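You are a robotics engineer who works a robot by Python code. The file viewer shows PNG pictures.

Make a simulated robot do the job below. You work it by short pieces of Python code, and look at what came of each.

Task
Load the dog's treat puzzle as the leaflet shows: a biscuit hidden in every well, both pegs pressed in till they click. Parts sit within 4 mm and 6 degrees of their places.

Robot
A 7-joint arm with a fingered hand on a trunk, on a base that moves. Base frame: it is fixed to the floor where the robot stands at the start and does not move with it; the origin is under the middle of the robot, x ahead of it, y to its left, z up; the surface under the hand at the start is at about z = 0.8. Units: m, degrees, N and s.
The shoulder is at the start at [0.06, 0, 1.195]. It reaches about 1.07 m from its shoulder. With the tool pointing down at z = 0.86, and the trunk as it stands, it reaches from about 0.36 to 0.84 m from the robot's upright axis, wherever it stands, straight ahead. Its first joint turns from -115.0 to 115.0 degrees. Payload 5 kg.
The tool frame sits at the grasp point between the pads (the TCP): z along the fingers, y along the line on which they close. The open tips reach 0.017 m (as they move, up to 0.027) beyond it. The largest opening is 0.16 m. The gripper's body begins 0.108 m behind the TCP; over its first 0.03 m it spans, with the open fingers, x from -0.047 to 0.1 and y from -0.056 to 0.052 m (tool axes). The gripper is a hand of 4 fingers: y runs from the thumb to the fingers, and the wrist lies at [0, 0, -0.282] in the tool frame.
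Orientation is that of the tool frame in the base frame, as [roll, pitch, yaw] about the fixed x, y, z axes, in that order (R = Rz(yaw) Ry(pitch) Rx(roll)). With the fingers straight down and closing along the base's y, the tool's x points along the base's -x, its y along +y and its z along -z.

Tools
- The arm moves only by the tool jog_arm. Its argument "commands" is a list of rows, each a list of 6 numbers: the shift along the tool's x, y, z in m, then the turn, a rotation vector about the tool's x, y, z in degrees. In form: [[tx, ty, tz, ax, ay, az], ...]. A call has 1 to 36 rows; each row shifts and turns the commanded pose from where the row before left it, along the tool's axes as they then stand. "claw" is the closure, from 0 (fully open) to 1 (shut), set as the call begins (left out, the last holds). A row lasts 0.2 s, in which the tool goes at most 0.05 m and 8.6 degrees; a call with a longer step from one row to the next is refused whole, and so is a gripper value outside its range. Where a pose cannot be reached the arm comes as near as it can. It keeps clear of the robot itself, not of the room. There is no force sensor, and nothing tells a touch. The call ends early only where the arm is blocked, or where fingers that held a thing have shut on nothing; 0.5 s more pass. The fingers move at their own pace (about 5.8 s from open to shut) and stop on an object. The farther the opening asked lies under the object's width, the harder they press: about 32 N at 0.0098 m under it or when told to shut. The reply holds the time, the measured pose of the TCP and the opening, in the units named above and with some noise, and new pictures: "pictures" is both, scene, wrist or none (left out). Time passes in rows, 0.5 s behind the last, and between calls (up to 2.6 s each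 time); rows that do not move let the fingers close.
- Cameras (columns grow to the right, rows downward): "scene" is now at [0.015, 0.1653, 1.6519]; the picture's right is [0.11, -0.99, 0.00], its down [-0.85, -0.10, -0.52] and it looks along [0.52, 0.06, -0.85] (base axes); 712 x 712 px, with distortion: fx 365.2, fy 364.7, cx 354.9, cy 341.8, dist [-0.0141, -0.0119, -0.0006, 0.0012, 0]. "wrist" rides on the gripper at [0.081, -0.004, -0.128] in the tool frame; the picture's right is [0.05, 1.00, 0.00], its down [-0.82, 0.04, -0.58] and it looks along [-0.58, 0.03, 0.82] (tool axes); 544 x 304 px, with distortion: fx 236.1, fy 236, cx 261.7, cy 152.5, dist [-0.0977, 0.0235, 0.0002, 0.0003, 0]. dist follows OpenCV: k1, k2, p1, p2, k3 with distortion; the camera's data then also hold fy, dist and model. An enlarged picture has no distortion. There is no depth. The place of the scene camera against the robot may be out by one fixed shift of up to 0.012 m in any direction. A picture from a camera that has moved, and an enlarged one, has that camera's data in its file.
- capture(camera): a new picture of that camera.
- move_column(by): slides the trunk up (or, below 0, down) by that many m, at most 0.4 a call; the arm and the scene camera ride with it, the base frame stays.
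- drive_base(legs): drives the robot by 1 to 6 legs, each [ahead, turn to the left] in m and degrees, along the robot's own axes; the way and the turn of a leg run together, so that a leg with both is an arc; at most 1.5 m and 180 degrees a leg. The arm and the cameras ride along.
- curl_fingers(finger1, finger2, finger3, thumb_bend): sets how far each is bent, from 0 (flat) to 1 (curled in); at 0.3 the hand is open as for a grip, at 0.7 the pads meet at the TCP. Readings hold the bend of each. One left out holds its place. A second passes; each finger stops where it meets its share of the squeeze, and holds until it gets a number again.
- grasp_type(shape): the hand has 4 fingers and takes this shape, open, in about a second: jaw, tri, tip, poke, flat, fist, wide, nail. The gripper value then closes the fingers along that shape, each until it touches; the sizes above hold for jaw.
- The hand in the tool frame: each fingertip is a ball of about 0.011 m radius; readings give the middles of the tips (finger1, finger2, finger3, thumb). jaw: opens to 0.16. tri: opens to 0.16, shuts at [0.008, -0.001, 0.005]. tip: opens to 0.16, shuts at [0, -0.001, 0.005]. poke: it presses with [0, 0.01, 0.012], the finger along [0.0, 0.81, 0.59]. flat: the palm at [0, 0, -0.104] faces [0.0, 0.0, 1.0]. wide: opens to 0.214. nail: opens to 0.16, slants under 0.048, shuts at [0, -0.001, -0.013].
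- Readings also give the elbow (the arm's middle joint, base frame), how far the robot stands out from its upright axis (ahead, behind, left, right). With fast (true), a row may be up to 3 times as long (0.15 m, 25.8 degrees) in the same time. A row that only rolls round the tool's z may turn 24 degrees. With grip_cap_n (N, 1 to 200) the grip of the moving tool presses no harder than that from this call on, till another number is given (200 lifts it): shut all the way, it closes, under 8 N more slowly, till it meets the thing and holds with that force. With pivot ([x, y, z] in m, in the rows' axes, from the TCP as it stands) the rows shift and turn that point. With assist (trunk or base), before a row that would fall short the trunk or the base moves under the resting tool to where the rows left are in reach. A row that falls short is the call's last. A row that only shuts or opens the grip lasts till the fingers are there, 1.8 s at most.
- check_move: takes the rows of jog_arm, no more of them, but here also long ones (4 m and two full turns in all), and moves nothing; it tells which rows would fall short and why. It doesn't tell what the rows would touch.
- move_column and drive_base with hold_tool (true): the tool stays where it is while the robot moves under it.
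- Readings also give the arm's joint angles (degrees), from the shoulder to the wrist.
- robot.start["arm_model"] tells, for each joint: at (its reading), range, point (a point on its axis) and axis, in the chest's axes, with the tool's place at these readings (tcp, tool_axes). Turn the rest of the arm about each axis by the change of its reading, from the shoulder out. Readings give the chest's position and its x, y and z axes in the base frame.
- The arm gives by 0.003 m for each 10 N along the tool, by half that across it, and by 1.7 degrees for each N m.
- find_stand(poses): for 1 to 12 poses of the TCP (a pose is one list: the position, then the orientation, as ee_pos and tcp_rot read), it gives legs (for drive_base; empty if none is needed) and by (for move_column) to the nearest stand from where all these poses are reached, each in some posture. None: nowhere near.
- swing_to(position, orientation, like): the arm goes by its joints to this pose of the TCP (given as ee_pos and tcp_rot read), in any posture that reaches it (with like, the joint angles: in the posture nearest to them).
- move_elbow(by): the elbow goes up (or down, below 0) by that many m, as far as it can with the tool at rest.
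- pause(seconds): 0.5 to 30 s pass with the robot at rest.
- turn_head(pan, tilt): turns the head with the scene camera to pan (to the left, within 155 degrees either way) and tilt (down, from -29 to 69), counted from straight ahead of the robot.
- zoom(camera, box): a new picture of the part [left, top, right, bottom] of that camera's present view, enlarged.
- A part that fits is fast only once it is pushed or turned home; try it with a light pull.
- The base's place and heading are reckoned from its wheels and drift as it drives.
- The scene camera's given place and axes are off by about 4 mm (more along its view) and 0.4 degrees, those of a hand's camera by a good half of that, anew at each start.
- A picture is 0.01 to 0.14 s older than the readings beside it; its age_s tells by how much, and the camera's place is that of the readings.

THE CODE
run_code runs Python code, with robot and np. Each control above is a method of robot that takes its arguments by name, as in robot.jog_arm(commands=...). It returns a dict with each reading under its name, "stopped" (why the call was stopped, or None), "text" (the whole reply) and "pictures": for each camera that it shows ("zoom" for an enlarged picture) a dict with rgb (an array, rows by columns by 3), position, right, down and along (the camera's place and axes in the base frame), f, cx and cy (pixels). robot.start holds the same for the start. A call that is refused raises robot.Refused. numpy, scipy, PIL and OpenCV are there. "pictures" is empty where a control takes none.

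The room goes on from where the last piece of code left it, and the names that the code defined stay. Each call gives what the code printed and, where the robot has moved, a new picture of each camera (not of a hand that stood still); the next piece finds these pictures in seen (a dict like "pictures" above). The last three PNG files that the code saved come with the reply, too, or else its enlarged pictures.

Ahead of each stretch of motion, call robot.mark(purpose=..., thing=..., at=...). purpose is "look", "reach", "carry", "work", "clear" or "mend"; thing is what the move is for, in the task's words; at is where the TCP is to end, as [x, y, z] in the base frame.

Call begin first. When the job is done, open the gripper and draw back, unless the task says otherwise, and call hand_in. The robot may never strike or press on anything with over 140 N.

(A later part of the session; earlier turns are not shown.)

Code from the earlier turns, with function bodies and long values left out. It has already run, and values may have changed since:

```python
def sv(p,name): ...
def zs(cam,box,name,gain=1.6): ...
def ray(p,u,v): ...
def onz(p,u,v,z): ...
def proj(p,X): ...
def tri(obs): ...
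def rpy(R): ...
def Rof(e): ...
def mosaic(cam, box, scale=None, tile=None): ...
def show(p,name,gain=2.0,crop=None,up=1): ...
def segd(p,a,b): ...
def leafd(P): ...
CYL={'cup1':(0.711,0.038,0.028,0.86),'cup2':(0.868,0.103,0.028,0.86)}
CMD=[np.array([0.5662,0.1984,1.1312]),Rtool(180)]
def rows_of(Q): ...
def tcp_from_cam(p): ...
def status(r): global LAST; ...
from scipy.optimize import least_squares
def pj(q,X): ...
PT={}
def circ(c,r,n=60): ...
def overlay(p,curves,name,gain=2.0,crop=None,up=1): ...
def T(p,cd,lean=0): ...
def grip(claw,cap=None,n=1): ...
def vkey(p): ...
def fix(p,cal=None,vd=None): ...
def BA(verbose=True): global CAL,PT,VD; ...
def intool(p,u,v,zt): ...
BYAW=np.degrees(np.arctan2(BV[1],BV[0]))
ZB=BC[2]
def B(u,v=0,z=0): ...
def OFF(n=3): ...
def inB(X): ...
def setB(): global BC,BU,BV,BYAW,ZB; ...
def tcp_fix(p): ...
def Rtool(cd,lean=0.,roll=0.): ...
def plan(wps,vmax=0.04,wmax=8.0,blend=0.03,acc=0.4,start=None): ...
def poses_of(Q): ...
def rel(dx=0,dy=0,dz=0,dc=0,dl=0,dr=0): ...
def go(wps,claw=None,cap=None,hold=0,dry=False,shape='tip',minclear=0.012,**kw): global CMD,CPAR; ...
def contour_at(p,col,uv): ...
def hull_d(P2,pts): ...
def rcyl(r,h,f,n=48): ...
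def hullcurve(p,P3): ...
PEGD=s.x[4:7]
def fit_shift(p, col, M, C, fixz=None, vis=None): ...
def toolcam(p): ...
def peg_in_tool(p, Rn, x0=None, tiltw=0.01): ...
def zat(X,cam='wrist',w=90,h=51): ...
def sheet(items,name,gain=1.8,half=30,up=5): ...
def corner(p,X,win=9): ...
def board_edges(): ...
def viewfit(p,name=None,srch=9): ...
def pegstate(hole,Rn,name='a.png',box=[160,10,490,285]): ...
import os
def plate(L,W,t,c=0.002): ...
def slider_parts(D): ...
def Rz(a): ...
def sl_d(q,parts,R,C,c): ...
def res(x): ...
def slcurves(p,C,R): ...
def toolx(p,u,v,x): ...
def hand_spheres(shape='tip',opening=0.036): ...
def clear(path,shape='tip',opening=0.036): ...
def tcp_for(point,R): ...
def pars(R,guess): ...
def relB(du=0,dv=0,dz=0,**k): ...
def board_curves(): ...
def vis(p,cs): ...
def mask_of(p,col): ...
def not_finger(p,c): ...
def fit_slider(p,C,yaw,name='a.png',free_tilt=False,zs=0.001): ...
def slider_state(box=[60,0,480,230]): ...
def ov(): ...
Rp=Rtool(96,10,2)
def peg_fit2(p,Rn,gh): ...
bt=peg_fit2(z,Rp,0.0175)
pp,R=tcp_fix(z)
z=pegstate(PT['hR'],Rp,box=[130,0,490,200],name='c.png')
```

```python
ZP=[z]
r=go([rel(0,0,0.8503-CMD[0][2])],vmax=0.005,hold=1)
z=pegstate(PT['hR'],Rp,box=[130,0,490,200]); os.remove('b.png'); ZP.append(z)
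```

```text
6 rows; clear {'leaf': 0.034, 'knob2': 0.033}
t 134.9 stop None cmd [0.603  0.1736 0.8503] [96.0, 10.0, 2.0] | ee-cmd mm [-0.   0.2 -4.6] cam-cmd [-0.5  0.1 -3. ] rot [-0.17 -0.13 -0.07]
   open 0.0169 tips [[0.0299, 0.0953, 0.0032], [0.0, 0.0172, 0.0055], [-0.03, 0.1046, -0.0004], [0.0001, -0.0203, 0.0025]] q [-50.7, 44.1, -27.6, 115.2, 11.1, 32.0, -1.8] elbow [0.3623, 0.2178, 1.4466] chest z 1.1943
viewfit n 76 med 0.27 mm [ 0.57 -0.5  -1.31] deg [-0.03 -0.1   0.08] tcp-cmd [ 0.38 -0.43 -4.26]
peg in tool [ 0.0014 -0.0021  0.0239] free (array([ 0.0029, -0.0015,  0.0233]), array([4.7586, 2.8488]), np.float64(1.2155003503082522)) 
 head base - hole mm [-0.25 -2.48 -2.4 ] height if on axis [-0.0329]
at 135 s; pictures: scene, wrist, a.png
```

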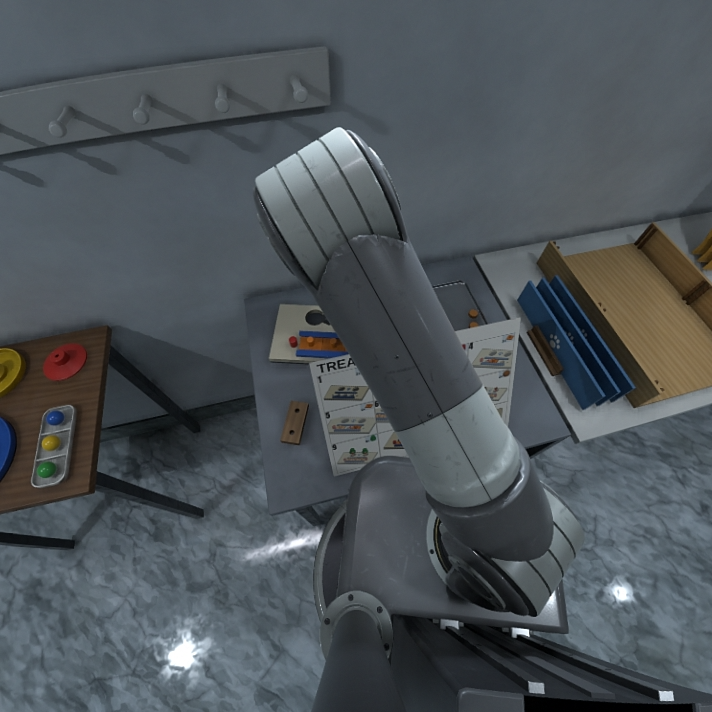

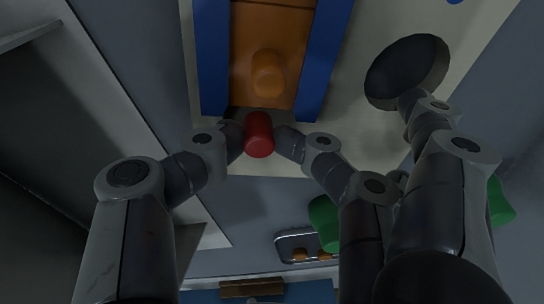

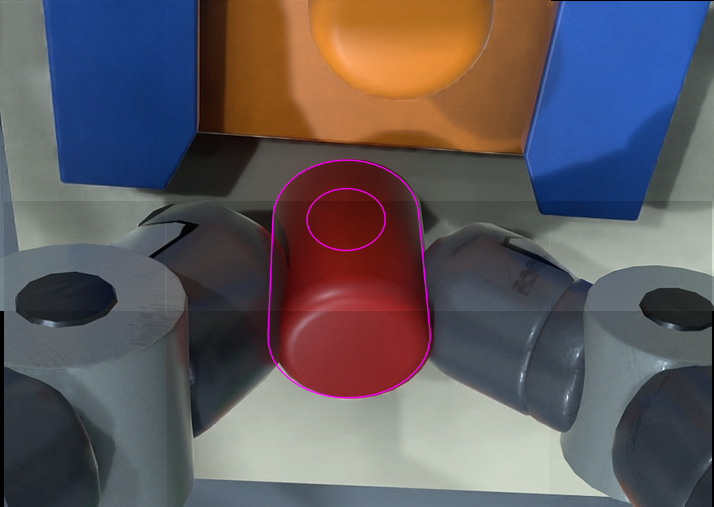

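```python
r=go([rel(0,0,0.0018)],vmax=0.005,hold=1)
z=pegstate(PT['hR'],Rp,box=[130,0,490,200]); os.remove('b.png'); ZP.append(z)
```

```text
2 rows; clear {'leaf': 0.036, 'knob2': 0.033}
t 135.6 stop None cmd [0.603  0.1736 0.8521] [96.0, 10.0, 2.0] | ee-cmd mm [-0.  -0.9 -4.3] cam-cmd [-0.8 -0.3 -3.3] rot [-0.13 -0.09 -0.  ]
   open 0.0168 tips [[0.0299, 0.0953, 0.0032], [0.0, 0.0172, 0.0055], [-0.03, 0.1046, -0.0004], [0.0001, -0.0203, 0.0025]] q [-50.8, 43.9, -27.7, 115.2, 10.9, 32.3, -1.8] elbow [0.36, 0.218, 1.448] chest z 1.1945
viewfit n 67 med 0.3 mm [ 1.1   0.05 -0.91] deg [-0.06 -0.12  0.  ] tcp-cmd [ 0.55 -0.38 -4.07]
peg in tool [ 0.0019 -0.0021  0.0234] free (array([ 0.0027, -0.0018,  0.0234]), array([3.9184, 3.5334]), np.float64(1.2175226158150565)) 
 head base - hole mm [-0.12 -1.91 -0.02] height if on axis [1.8818]
at 136 s; pictures: scene, wrist, a.png
```

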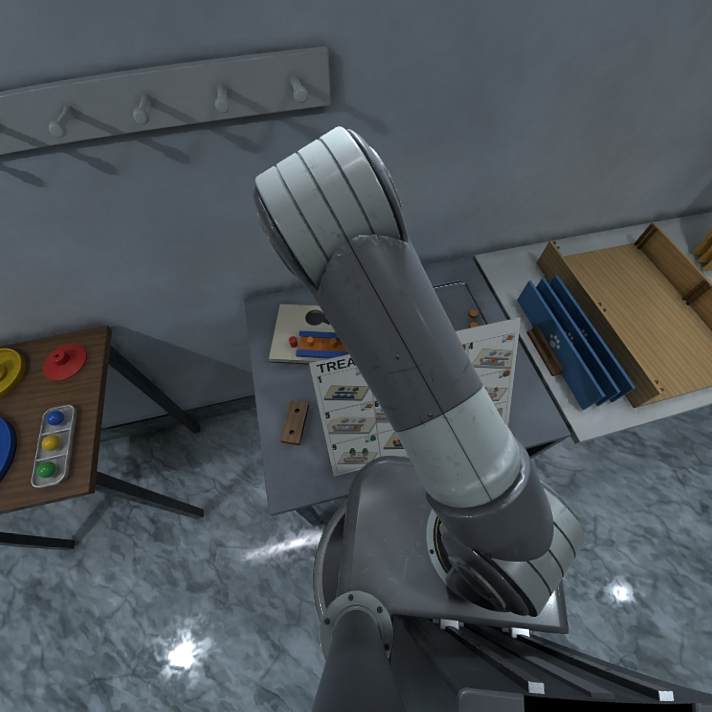

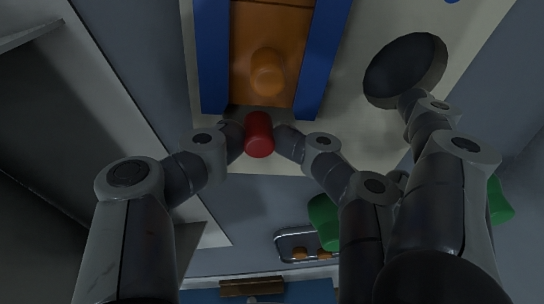

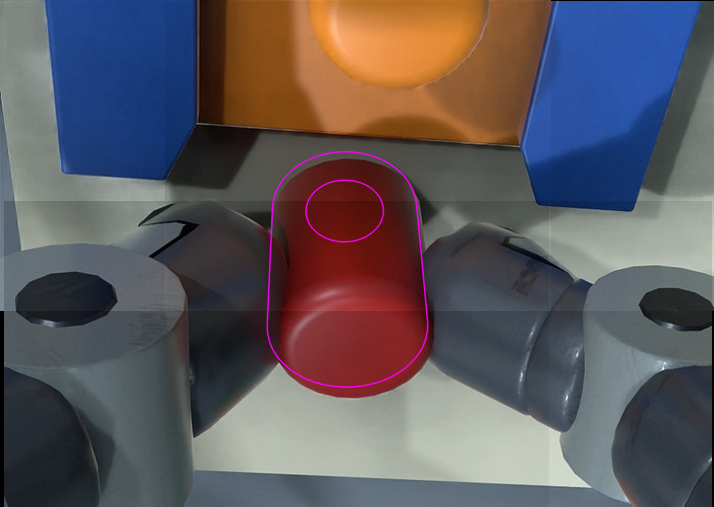

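```python
robot.mark(purpose='mend',thing='peg',at=[float(CMD[0][0]),float(CMD[0][1]),0.845])
r=go([rel(0,0,0.867-CMD[0][2])],vmax=0.006)
z=pegstate(PT['hR'],Rp,box=[130,0,490,200]); os.remove('b.png')
bt=peg_fit2(z,Rp,0.0175); pp,R=tcp_fix(z); e=(pp+bt@R.T-PT['hR'])[1]; print(e*1e3)
assert np.hypot(*e[:2])<0.0014
r=go([rel(-0.3*e[0],-0.3*e[1],-0.004),rel(-0.3*e[0],-0.3*e[1],0.8385-CMD[0][2])],vmax=0.004,blend=0.001,hold=1)
z=pegstate(PT['hR'],Rp,box=[130,0,490,200],name='c.png'); os.remove('b.png'); ZP=[z]
```

```text
5 rows; clear {'leaf': 0.037, 'knob2': 0.033}
t 136.9 stop None cmd [0.603  0.1736 0.867 ] [96.0, 10.0, 2.0] | ee-cmd mm [-1.7 -0.1 -1.7] cam-cmd [-2.2  1.3 -1.8] rot [-0.08 -0.17  0.01]
   open 0.0168 tips [[0.0299, 0.0953, 0.0032], [0.0, 0.0172, 0.0055], [-0.03, 0.1046, -0.0004], [0.0001, -0.0203, 0.0025]] q [-51.9, 41.9, -29.0, 115.6, 9.3, 34.3, -1.7] elbow [0.3488, 0.2136, 1.4597] chest z 1.1945
viewfit n 26 med 0.05 mm [-0.44 -0.79  0.6 ] deg [-0.03  0.03  0.01] tcp-cmd [-2.69  0.46 -1.13]
peg in tool [ 0.0025 -0.0014  0.0239] free (array([ 0.0025, -0.0014,  0.0239]), array([6.2163, 3.3785]), np.float64(1.532499744799793)) 
 head base - hole mm [-2.8  -0.4  17.26] height if on axis [18.6833]
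shift [-0.1987  0.4616 -0.4012] tilt [0.9396 2.0738] bias 1.4759782623875923 med 0.8224888439201508
[-3.4413  0.8733  7.7765]
Traceback (most recent call last):
  File "code86", line 6, in <module>
    assert np.hypot(*e[:2])<0.0014
           ^^^^^^^^^^^^^^^^^^^^^^^
AssertionError
at 137 s; pictures: scene, wrist, a.png
```

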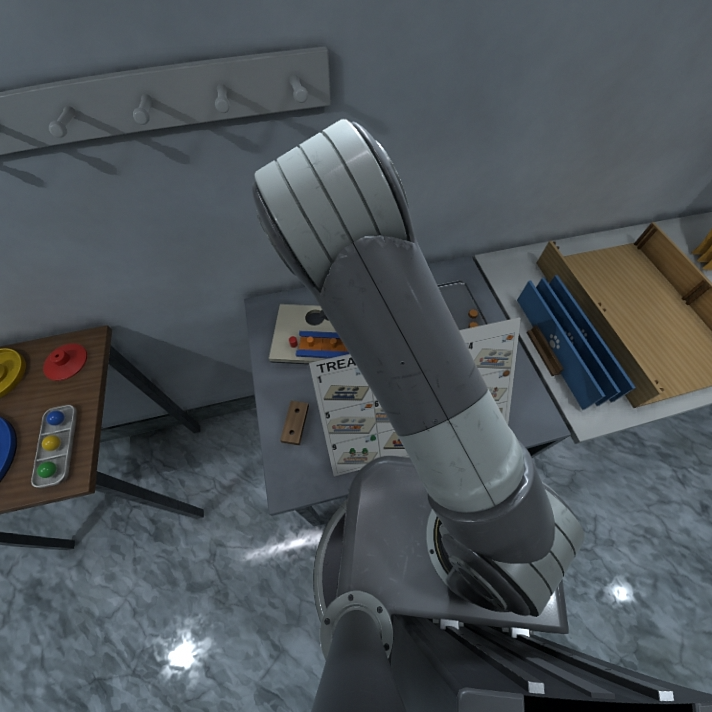

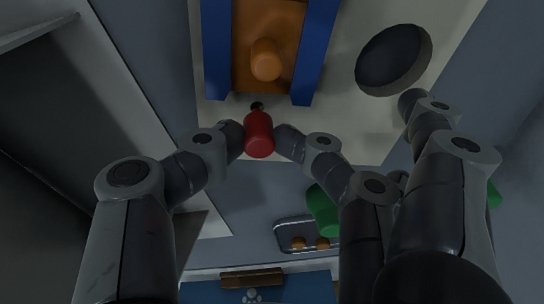

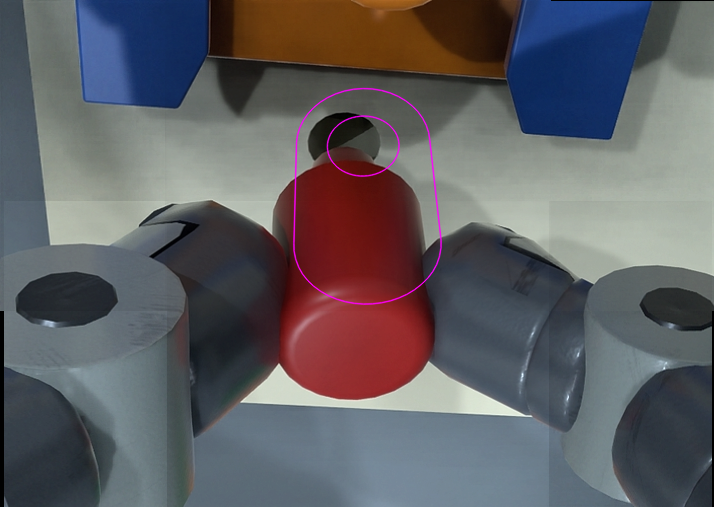

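```python
_vf0=viewfit
def viewfit(p,name=None,srch=22): return _vf0(p,name,srch)
z=pegstate(PT['hR'],Rp,box=[130,0,490,200]); os.remove('b.png')
bt=peg_fit2(z,Rp,0.0175); pp,R=tcp_fix(z); e=(pp+bt@R.T-PT['hR'])[1]; print(e*1e3)
assert np.hypot(*e[:2])<0.0014
r=go([rel(-0.3*e[0],-0.3*e[1],-0.004),rel(-0.3*e[0],-0.3*e[1],0.8385-CMD[0][2])],vmax=0.004,blend=0.001,hold=1)
z=pegstate(PT['hR'],Rp,box=[130,0,490,200],name='c.png'); os.remove('b.png'); ZP=[z]
```

```text
viewfit n 84 med 0.32 mm [ 2.27 -1.04 -0.15] deg [-0.06 -0.09 -0.01] tcp-cmd [ 0.23  0.15 -1.81]
peg in tool [ 0.0025 -0.0015  0.0239] free (array([ 0.0025, -0.0015,  0.0239]), array([5.9651, 3.4563]), np.float64(1.418122219293224)) 
 head base - hole mm [ 0.13 -0.8  16.58] height if on axis [18.6709]
shift [-0.1772  0.439  -0.3944] tilt [0.8303 2.0098] bias 1.3083929447282985 med 0.8824476244533643
[-0.4511  0.512   7.0852]
10 rows; clear {'leaf': 0.034, 'knob2': 0.033}
t 139.2 stop None cmd [0.6032 0.1735 0.8385] [96.0, 10.0, 2.0] | ee-cmd mm [-1.   0.5  5. ] cam-cmd [-1.5  1.5  5.7] rot [-0.01 -0.26 -0.08]
   open 0.0176 tips [[0.0299, 0.0953, 0.0032], [-0.0002, 0.0172, 0.0057], [-0.03, 0.1046, -0.0004], [-0.0001, -0.0199, 0.0036]] q [-51.3, 44.8, -28.2, 114.9, 12.3, 32.0, -2.7] elbow [0.3606, 0.2226, 1.4466] chest z 1.1936
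viewfit n 75 med 0.21 mm [ 1.26 -0.99 -0.21] deg [-0.22 -0.12  0.08] tcp-cmd [0.11 0.06 5.96]
peg in tool [ 0.0025 -0.0014  0.0209] free (array([ 0.0024, -0.0014,  0.0214]), array([1.3118, 2.1513]), np.float64(1.0427763757643334)) 
 head base - hole mm [ 0.11 -0.53 -1.22] height if on axis [-0.5551]
at 139 s; pictures: scene, wrist, a.png, c.png
```

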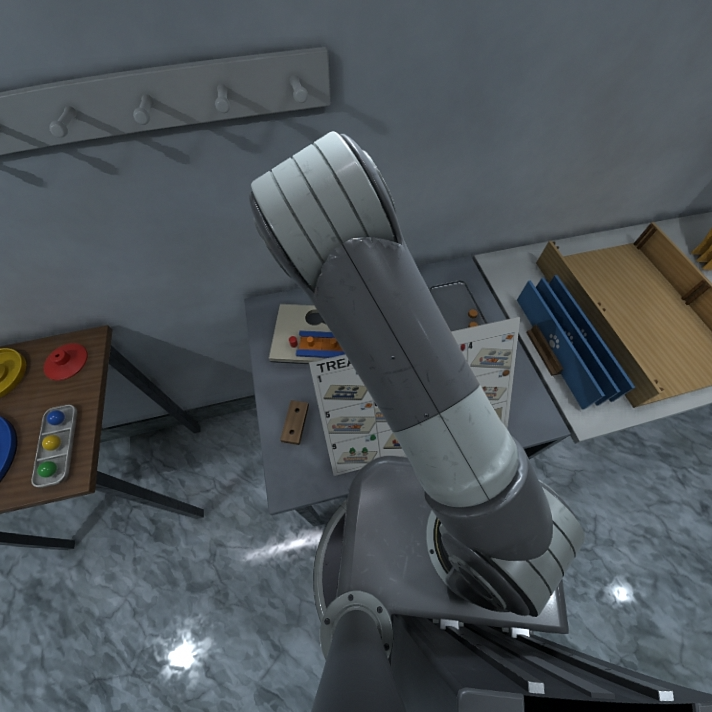

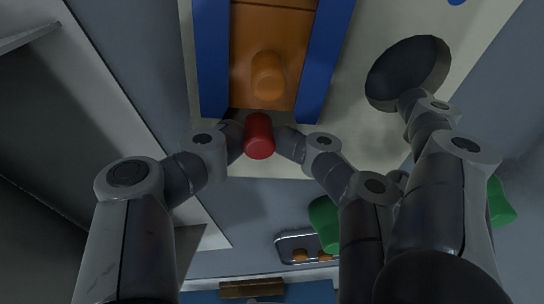

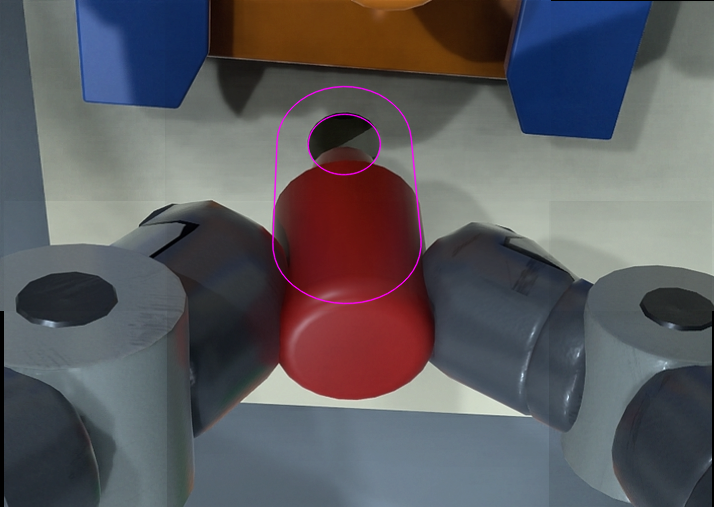

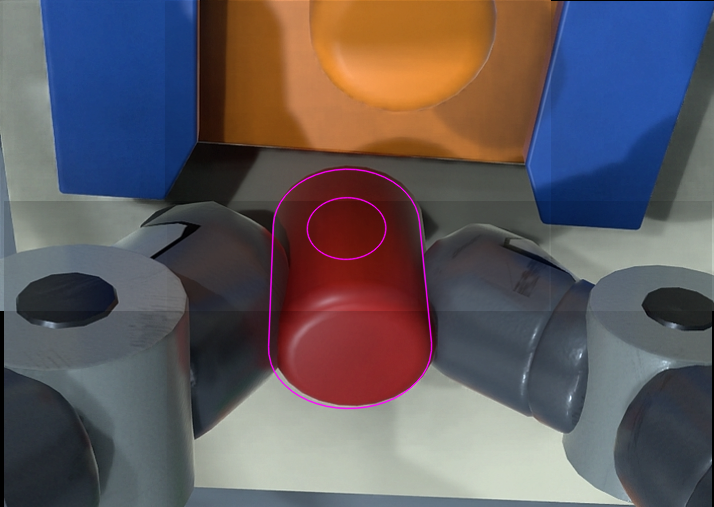

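```python
robot.mark(purpose='work',thing='peg',at=[float(CMD[0][0]),float(CMD[0][1]),0.8455])
r=go([rel(0,0,0.8481-CMD[0][2])],vmax=0.004)
z=pegstate(PT['hR'],Rp,box=[130,0,490,200]); os.remove('b.png'); ZP.append(z)
robot.mark(purpose='clear',thing='peg',at=[float(v) for v in CMD[0]+[0,0,0.05]])
r=grip(0.785)
z=pegstate(PT['hR'],Rp,box=[130,0,490,200],name='c.png'); os.remove('b.png'); ZP.append(z)
```

```text
5 rows; clear {'leaf': 0.034, 'knob2': 0.033}
t 140.5 stop None cmd [0.6032 0.1735 0.8481] [96.0, 10.0, 2.0] | ee-cmd mm [-1.  -0.1 -2.8] cam-cmd [-2.1 -0.9 -0.8] rot [-0.02 -0.12 -0.04]
   open 0.0169 tips [[0.0299, 0.0953, 0.0032], [0.0004, 0.017, 0.0062], [-0.03, 0.1046, -0.0004], [-0.0003, -0.019, 0.0038]] q [-51.3, 44.3, -28.3, 115.3, 12.1, 32.1, -2.7] elbow [0.3606, 0.2219, 1.4481] chest z 1.194
viewfit n 75 med 0.26 mm [ 1.81  0.94 -2.  ] deg [-0.18 -0.19  0.04] tcp-cmd [ 0.14 -0.26 -2.4 ]
peg in tool [ 0.0031 -0.0013  0.0215] free (array([ 0.0029, -0.0014,  0.0227]), array([3.3467, 2.3625]), np.float64(1.160102034486897)) 
 head base - hole mm [ 0.11 -0.32 -0.62] height if on axis [-0.2153]
t 142.0 stop None cmd [0.6032 0.1735 0.8481] [96.0, 10.0, 2.0] | ee-cmd mm [-1.  -0.1 -2.7] cam-cmd [-2.2 -0.8 -0.7] rot [-0.04 -0.06 -0.06]
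   open 0.0358 tips [[0.0302, 0.1221, -0.013], [0.0006, 0.0277, 0.0064], [-0.0299, 0.1241, -0.0137], [0.0002, -0.0292, 0.0033]] q [-51.3, 44.4, -28.3, 115.1, 12.1, 32.2, -2.7] elbow [0.3589, 0.2223, 1.4462] chest z 1.1942
viewfit n 90 med 0.26 mm [ 1.99  0.89 -2.09] deg [-0.18 -0.18  0.02] tcp-cmd [ 0.2  -0.24 -2.41]
peg in tool [ 0.003  -0.0011  0.0215] free (array([ 0.0028, -0.0003,  0.0228]), array([ 3.8609, -1.5904]), np.float64(1.1366154759465985)) 
 head base - hole mm [ 0.42 -0.33 -0.59] height if on axis [-0.1846]
at 142 s; pictures: scene, wrist, a.png, c.png
```

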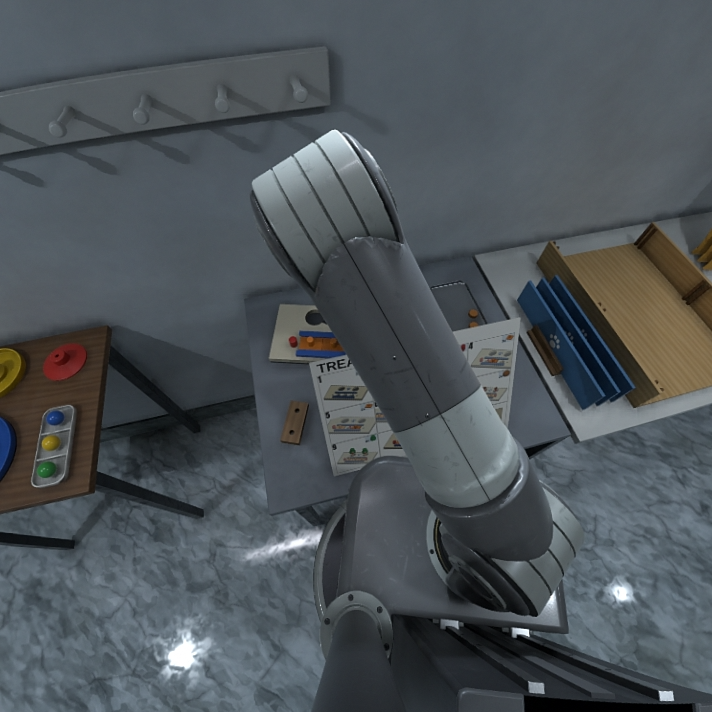

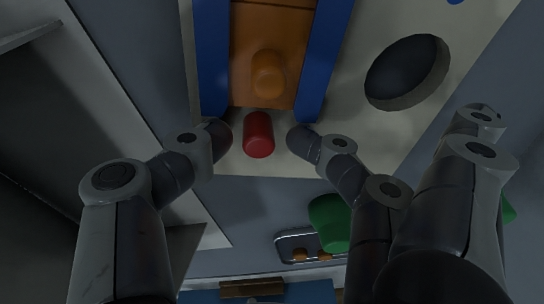

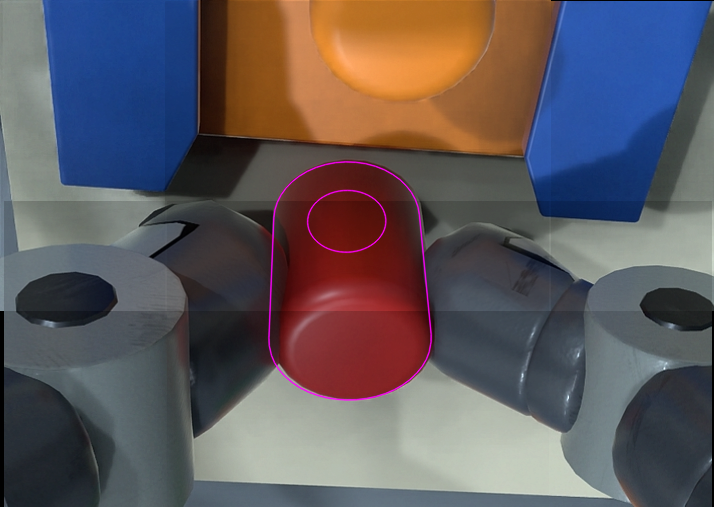

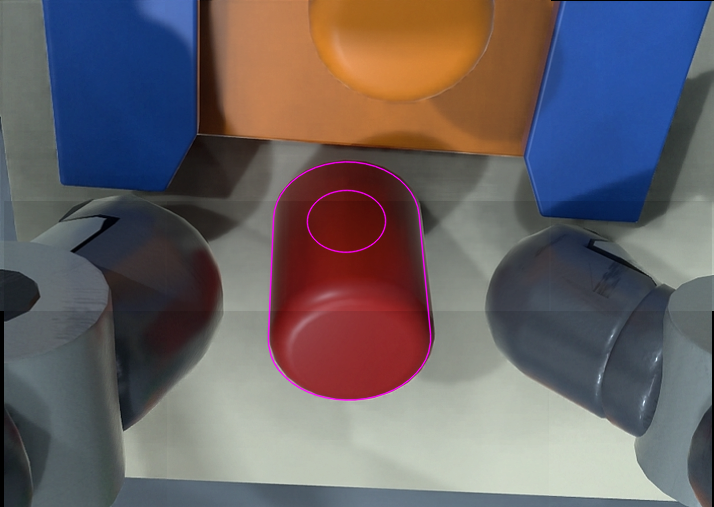

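```python
CYL['pegR']=(*PT['hR'][:2],0.0102,ZB+0.0253)
IGN={'board','pegR','bis5'}
b=PT['bis5']; o=np.array([-0.0008,0.0,-0.0018]); g=np.array([b[0],b[1],0.8222])-o; print(b,clear([(g+o,Rtool(48))]))
robot.mark(purpose='reach',thing='biscuit',at=[float(v) for v in g])
r=go([rel(dz=0.055),(0.66,0.04,0.915,72,5,1),(g[0],g[1],0.905,48,0,0),(g[0],g[1],0.843,48,0,0)],acc=0.3,blend=0.025,hold=1)
def fit_bis(p,C,name='a.png',zs=0.0007):
    q=fix(p); M=np.vstack([circ([0,0,0],0.011),circ([0,0,-0.0017],0.01225),circ([0,0,-0.0103],0.01225),circ([0,0,-0.012],0.011)])
    c=contour_at(p,'orange',pj(q,C)); c=c[not_finger(p,c)]
    top=pj(q,C); dn=pj(q,C-[0,0,0.01])-top; dn/=np.linalg.norm(dn); rad=np.linalg.norm(c-top,axis=1); c=c[((c-top)@dn)/rad<0.3]
    f=lambda x: np.r_[hull_d(pj(q,M+C+x),c),[x[2]/zs]*10]
    s=least_squares(f,np.zeros(3),loss='soft_l1',x_scale=0.001); print('bis',C+s.x,s.x*1e3,np.median(np.abs(s.fun)))
    overlay(p,[circ(C+s.x,0.011),hullcurve(p,M+C+s.x)],name,1.8); return C+s.x
z=mosaic('wrist',[170,60,350,190],scale=4)
C=fit_bis(z,b); pp,R=tcp_fix(z); d=C+[0,0,0.0052]-pp; print(d)
```

```text
[ 0.7117 -0.0926  0.8169] {'leaf': 0.061, 'blue': 0.036, 'bis4': 0.005}
13 rows; clear {'leaf': 0.038, 'blue': 0.035, 'cup1': 0.042, 'bis4': 0.014, 'knob2': 0.033}
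t 145.1 stop None cmd [ 0.7125 -0.0926  0.843 ] [48.0, 0.0, 0.0] | ee-cmd mm [ 0.   0.  -2.8] cam-cmd [-0.7 -0.7 -2.2] rot [ 0.04 -0.01  0.19]
   open 0.0354 tips [[0.0302, 0.1215, -0.0117], [0.0006, 0.0277, 0.0064], [-0.0299, 0.1241, -0.0137], [0.0002, -0.0292, 0.0033]] q [-14.0, 52.1, -31.3, 99.6, 27.7, 46.3, -9.2] elbow [0.4822, 0.0579, 1.4081] chest z 1.1938
bis [ 0.7116 -0.0935  0.8167] [-0.1275 -0.8127 -0.2024] 0.27190727983764873
[-0.0002 -0.0001 -0.0189]
at 145 s; pictures: scene, wrist, a.png
```

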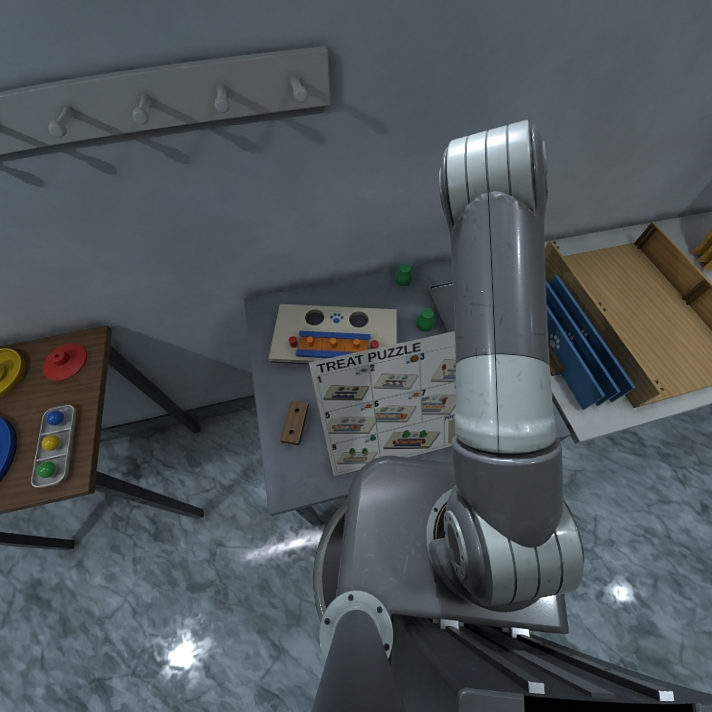

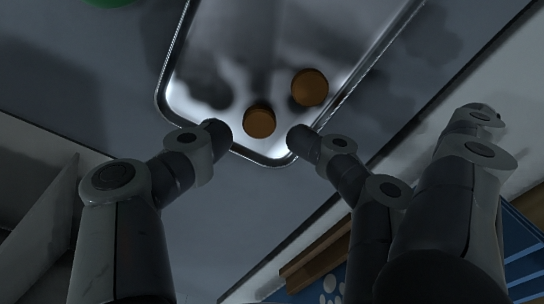

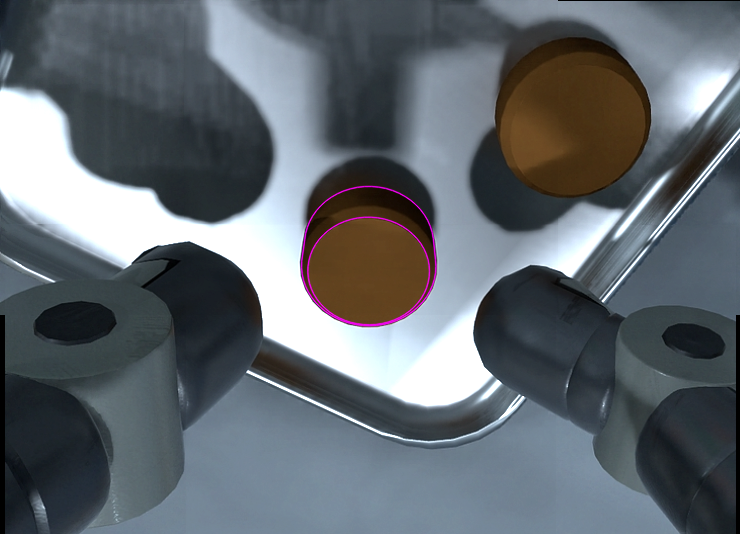

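```python
r=go([rel(*d)],vmax=0.012,minclear=0.003)
r=grip(0.89)
z=mosaic('wrist',[200,100,320,170],scale=5,tile=(120,70)); show(z,'a.png')
```

```text
4 rows; clear {'leaf': 0.062, 'blue': 0.035, 'bis4': 0.005}
t 146.1 stop None cmd [ 0.7122 -0.0928  0.8241] [48.0, 0.0, 0.0] | ee-cmd mm [ 0.2  0.6 -2.1] cam-cmd [-0.3 -0.4 -1.9] rot [-0.11  0.03  0.24]
   open 0.0357 tips [[0.0302, 0.1215, -0.0117], [0.0006, 0.0277, 0.0064], [-0.0299, 0.1241, -0.0137], [0.0002, -0.0292, 0.0033]] q [-13.2, 54.0, -30.1, 99.0, 29.1, 44.6, -9.3] elbow [0.4875, 0.0561, 1.3938] chest z 1.1938
t 147.4 stop None cmd [ 0.7122 -0.0928  0.8241] [48.0, 0.0, 0.0] | ee-cmd mm [ 0.1  0.8 -2.3] cam-cmd [-0.3 -0.1 -2. ] rot [-0.07  0.02  0.23]
   open 0.021 tips [[0.0301, 0.11, -0.0032], [-0.0003, 0.0181, 0.0054], [-0.03, 0.1143, -0.0061], [-0.0005, -0.022, 0.0022]] q [-13.2, 54.0, -30.0, 99.1, 29.2, 44.6, -9.4] elbow [0.4875, 0.0561, 1.3938] chest z 1.1938
a.png (352, 625, 3)
at 147 s; pictures: scene, wrist, a.png
```

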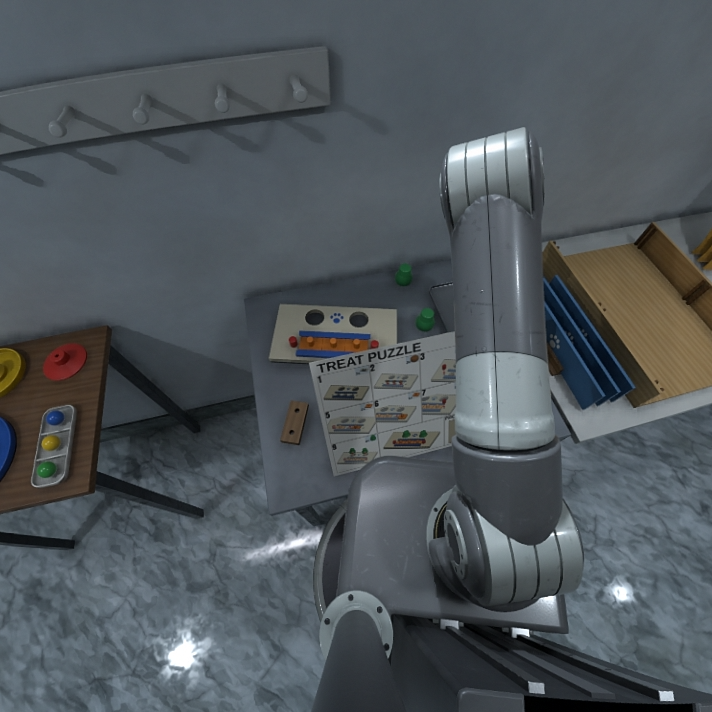

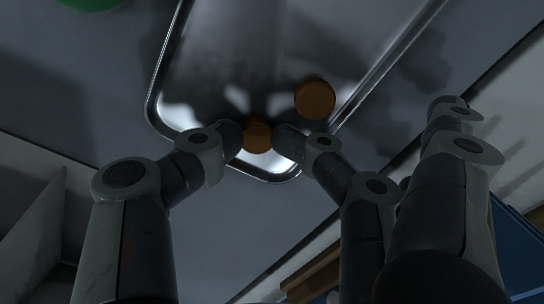

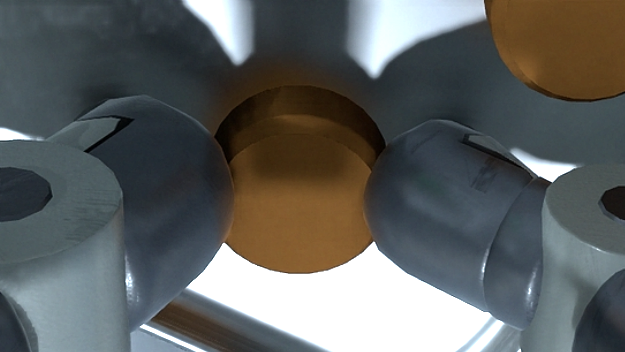

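```python
del CYL['bis5']; IGN={'board','bis4'}
BL=B(0.0612,0.0902); BR=B(-0.0612,0.0902)
h=np.array([-0.0006,-0.0013,0]); o=np.array([-0.0006,0.0003,-0.0015])
g=BL+[0,0,0.0205]-Rtool(48)@h-o
robot.mark(purpose='carry',thing='biscuit',at=[float(v) for v in g])
r=go([rel(dz=0.08),(0.695,0.15,0.91,48,0,0),(g[0],g[1],0.89,48,0,0),(*g,48,0,0)],vmax=0.04,acc=0.25,hold=1)
m=mosaic('wrist',[20,0,480,230],scale=4); viewfit(m)
overlay(m,[circ(BL,0.027),circ(BL+[0,0,0.015],0.011)]+[hullcurve(m,rcyl(*PEGD)+PT['hL'])]+vis(m,board_curves()),'a.png',1.8,crop=[0,200,1500,1000])
```

```text
18 rows; clear {'leaf': 0.063, 'blue': 0.035, 'cup1': 0.034, 'pegL': 0.033, 'knob0': 0.041}
t 151.4 stop None cmd [0.6844 0.3449 0.8466] [48.0, 0.0, 0.0] | ee-cmd mm [-0.3 -0.3 -2.9] cam-cmd [-0.5 -1.3 -1.9] rot [-0.11 -0.01  0.13]
   open 0.0196 tips [[0.0304, 0.0957, 0.0045], [0.0004, 0.0177, 0.006], [-0.0293, 0.0942, 0.0041], [-0.0005, -0.022, 0.0022]] q [-55.0, 59.0, -32.9, 84.7, 23.8, 56.1, 35.3] elbow [0.3774, 0.2748, 1.3632] chest z 1.194
viewfit n 76 med 0.07 mm [ 0.19  1.2  -0.77] deg [0.13 0.   0.17] tcp-cmd [-0.13  0.   -2.78]
at 151 s; pictures: scene, wrist, a.png
```

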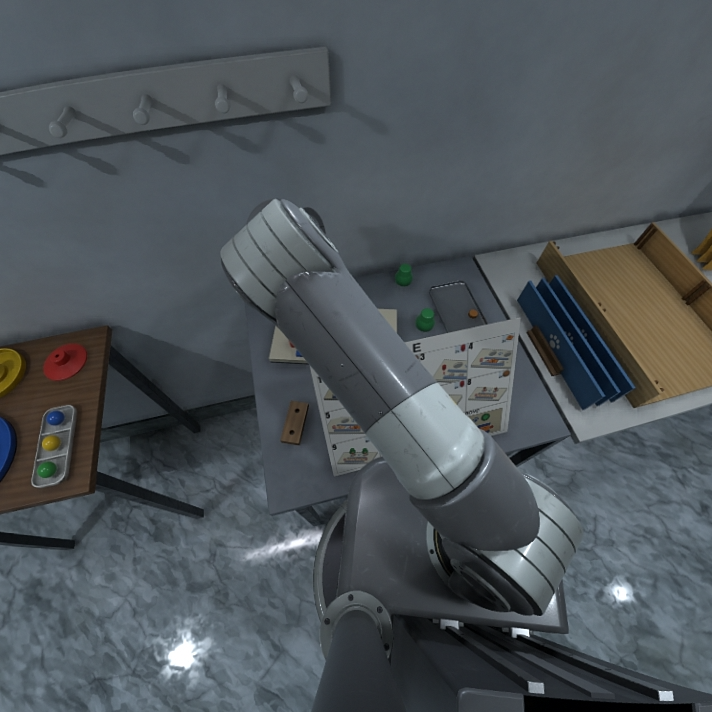

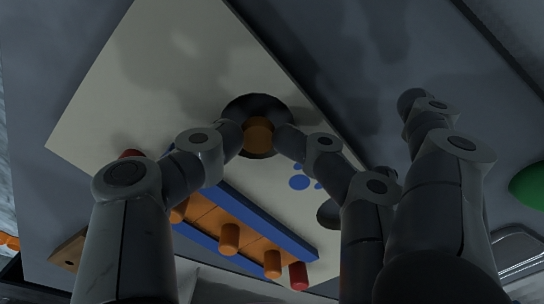

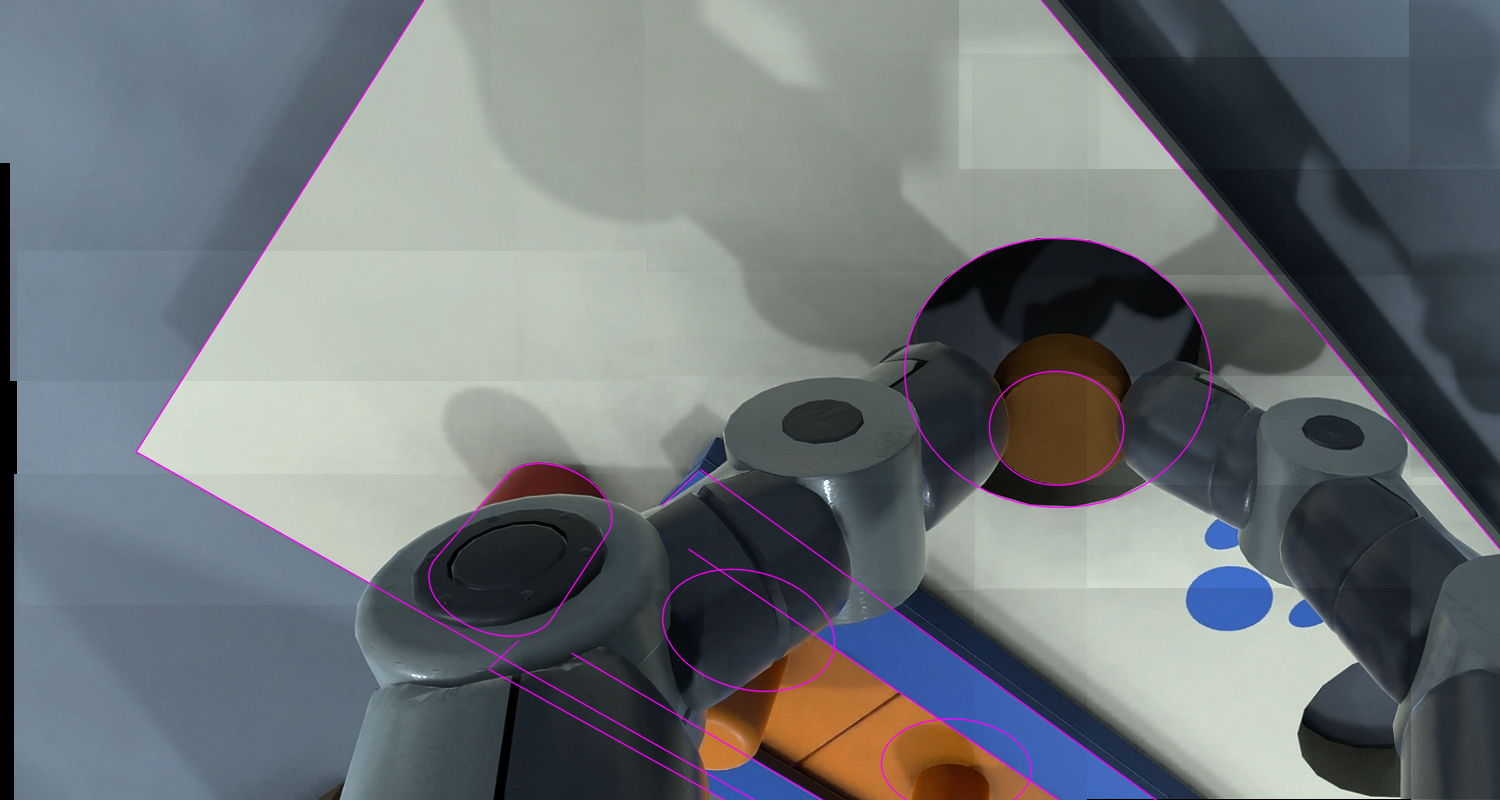

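```python
robot.mark(purpose='clear',thing='biscuit',at=[float(v) for v in CMD[0]+[0,0,0.05]])
r=grip(0.785)
m=mosaic('wrist',[20,0,480,300],scale=4); viewfit(m)
z=mosaic('wrist',[170,60,350,190],scale=4)
C=fit_bis(z,BL+[0,0,-0.0035],zs=0.0002); print(inB(C),inB(BL))
overlay(m,[hullcurve(m,rcyl(*PEGD)+PT[k]) for k in('hL','hR')]+[slcurves(m,B(u),Rz(BYAW+90))[1] for u in(0.061,0,-0.061)],'b.png',1.8,crop=[400,600,1400,1330])
```

```text
t 152.9 stop None cmd [0.6844 0.3449 0.8466] [48.0, 0.0, 0.0] | ee-cmd mm [-0.3 -0.4 -2.4] cam-cmd [-1.5 -0.5 -2.8] rot [0.01 0.02 0.18]
   open 0.034 tips [[0.0304, 0.1241, -0.0144], [0.0002, 0.0283, 0.0059], [-0.03, 0.1247, -0.0149], [-0.0002, -0.0298, 0.004]] q [-55.0, 58.9, -32.9, 84.8, 23.8, 56.0, 35.3] elbow [0.3774, 0.2748, 1.3632] chest z 1.194
viewfit n 139 med 0.25 mm [1.25 1.09 0.26] deg [-0.12  0.    0.19] tcp-cmd [-0.07  0.16 -2.38]
bis [0.6823 0.3441 0.8211] [-0.1742 -1.5707  0.0277] 0.45871824843166564
[59.6 89.9 -3.5] [61.2 90.2  0. ]
at 153 s; pictures: scene, wrist, a.png, b.png
```

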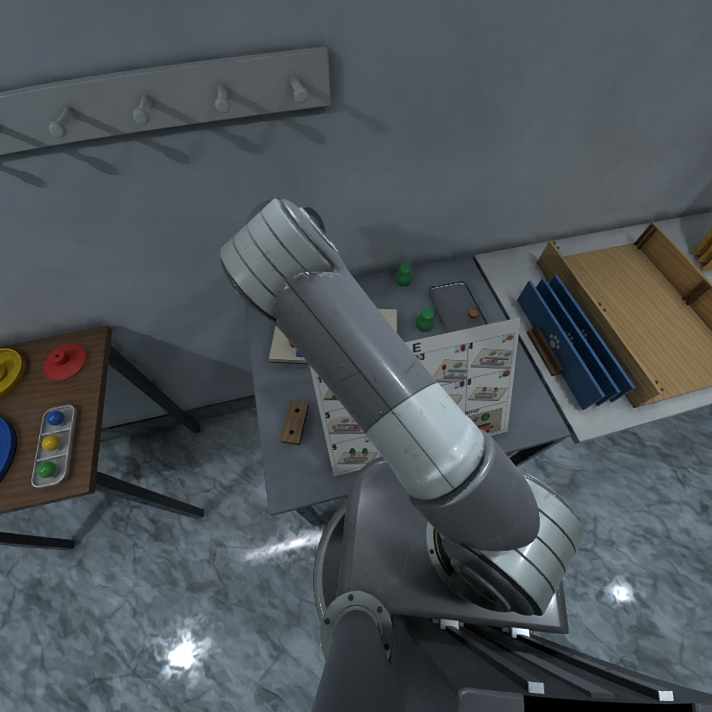

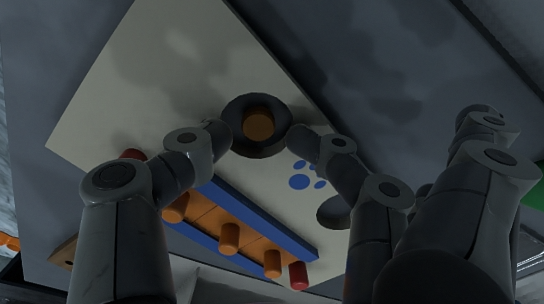

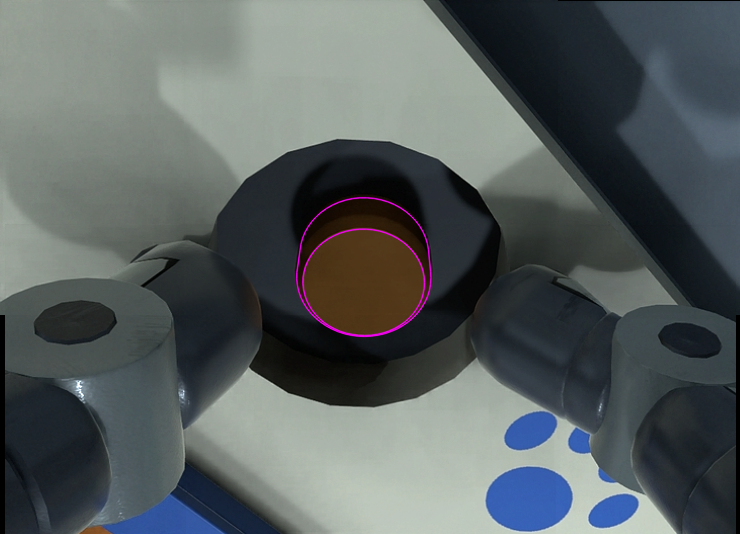

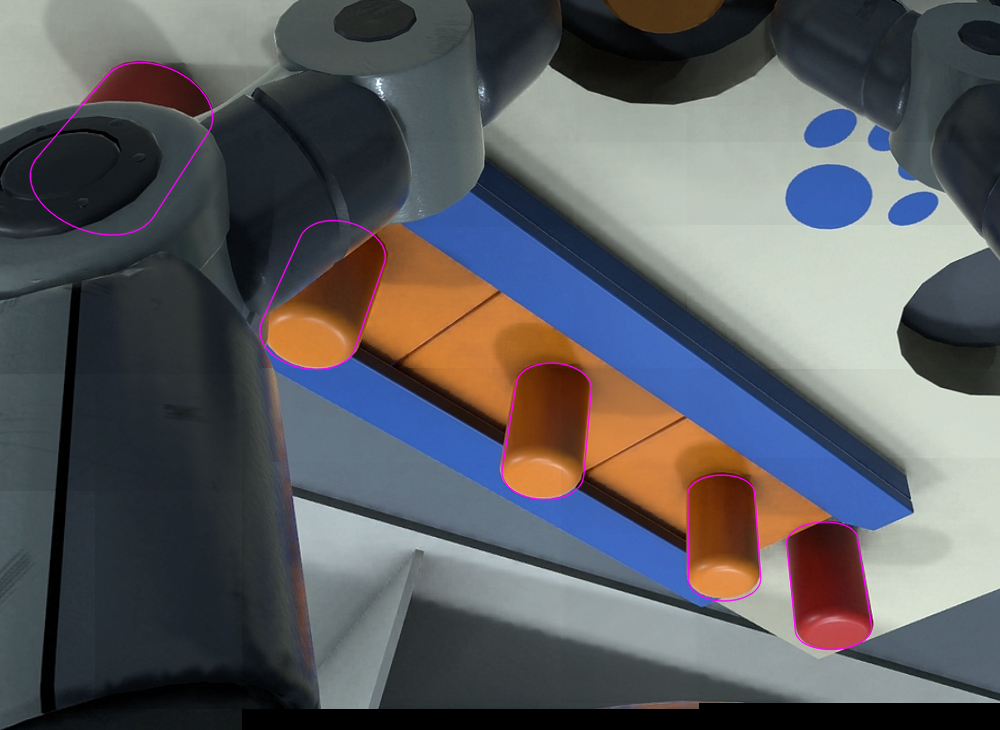

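```python
b=PT['bis4']; o=np.array([-0.0003,0.0,-0.002]); g=np.array([b[0],b[1],0.8222])-o
robot.mark(purpose='reach',thing='biscuit',at=[float(v) for v in g])
r=go([rel(dz=0.055),(0.705,0.10,0.912,85,0,0),(g[0],g[1],0.90,120,0,0),(g[0],g[1],0.843,122,0,0)],acc=0.3,blend=0.025,hold=1)
z=mosaic('wrist',[170,60,350,190],scale=4)
C=fit_bis(z,b); pp,R=tcp_fix(z); d=C+[0,0,0.0052]-pp; print(d)
```

```text
17 rows; clear {'leaf': 0.098, 'cup1': 0.036, 'pegL': 0.038, 'knob0': 0.044}
t 156.8 stop None cmd [ 0.7554 -0.0938  0.843 ] [122.0, 0.0, 0.0] | ee-cmd mm [-1.  -1.5 -0.7] cam-cmd [ 0.2  0.1 -1.8] rot [-0.02 -0.11 -0.19]
   open 0.034 tips [[0.0299, 0.1239, -0.0149], [0.0002, 0.0283, 0.0059], [-0.03, 0.1247, -0.0149], [-0.0002, -0.0298, 0.004]] q [-1.3, 52.2, -14.6, 90.4, 6.2, 46.1, -65.8] elbow [0.4918, 0.001, 1.4015] chest z 1.1939
bis [ 0.7551 -0.0937  0.8169] [-0.0472  0.1907 -0.0149] 0.27548743576164725
[-0.0006  0.0001 -0.0191]
at 157 s; pictures: scene, wrist, a.png
```

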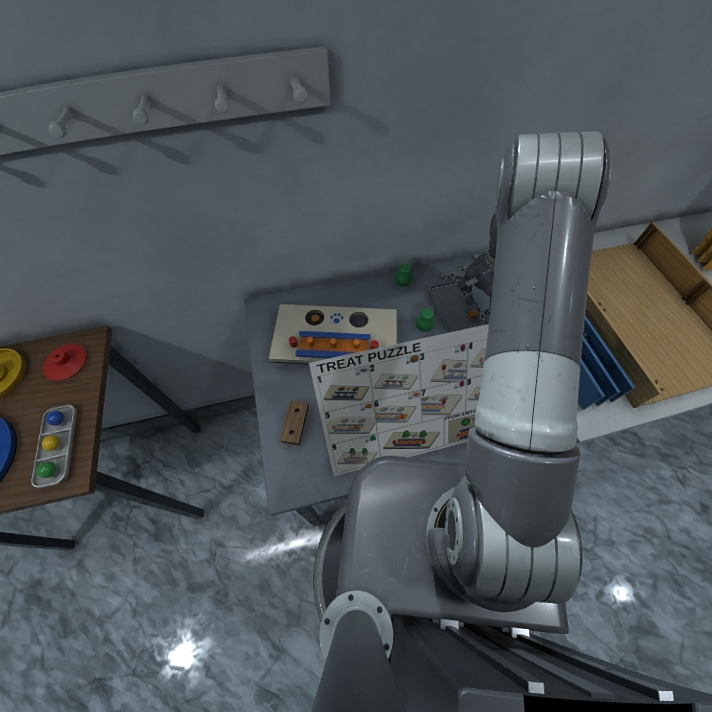

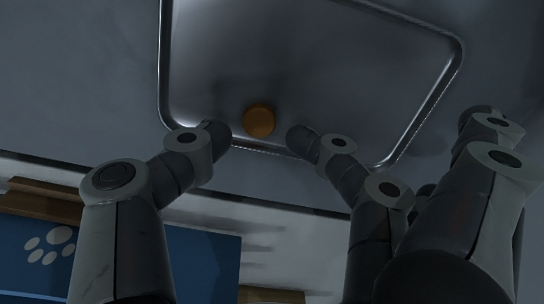

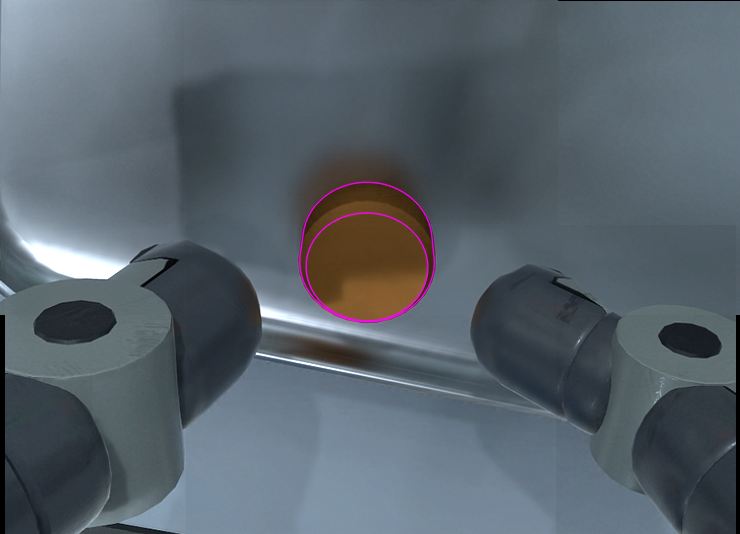

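```python
r=go([rel(d[0],d[1]-0.0003,d[2]-0.0002)],vmax=0.012)
r=grip(0.89)
z=mosaic('wrist',[200,100,320,170],scale=5,tile=(120,70)); show(z,'a.png')
```

```text
4 rows; clear {'leaf': 0.096}
t 157.9 stop None cmd [ 0.7549 -0.094   0.8237] [122.0, 0.0, 0.0] | ee-cmd mm [-0.1 -1.2 -0.5] cam-cmd [ 0.5 -0.6 -0.5] rot [-0.09 -0.23 -0.1 ]
   open 0.0344 tips [[0.0299, 0.1239, -0.0149], [0.0002, 0.0283, 0.0059], [-0.03, 0.1247, -0.0149], [-0.0002, -0.0298, 0.004]] q [-0.8, 54.2, -14.0, 89.9, 7.0, 44.2, -65.4] elbow [0.4949, -0.0029, 1.3915] chest z 1.194
t 159.2 stop None cmd [ 0.7549 -0.094   0.8237] [122.0, 0.0, 0.0] | ee-cmd mm [-0.3 -1.3 -0.9] cam-cmd [ 0.2 -0.8 -0.9] rot [-0.14 -0.13 -0.11]
   open 0.0196 tips [[0.0297, 0.1154, -0.0084], [0.0006, 0.0165, 0.0062], [-0.0298, 0.1148, -0.0067], [-0.0002, -0.023, 0.0029]] q [-0.9, 54.2, -14.0, 89.9, 6.9, 44.3, -65.4] elbow [0.4949, -0.0029, 1.3915] chest z 1.1939
a.png (352, 625, 3)
at 159 s; pictures: scene, wrist, a.png
```

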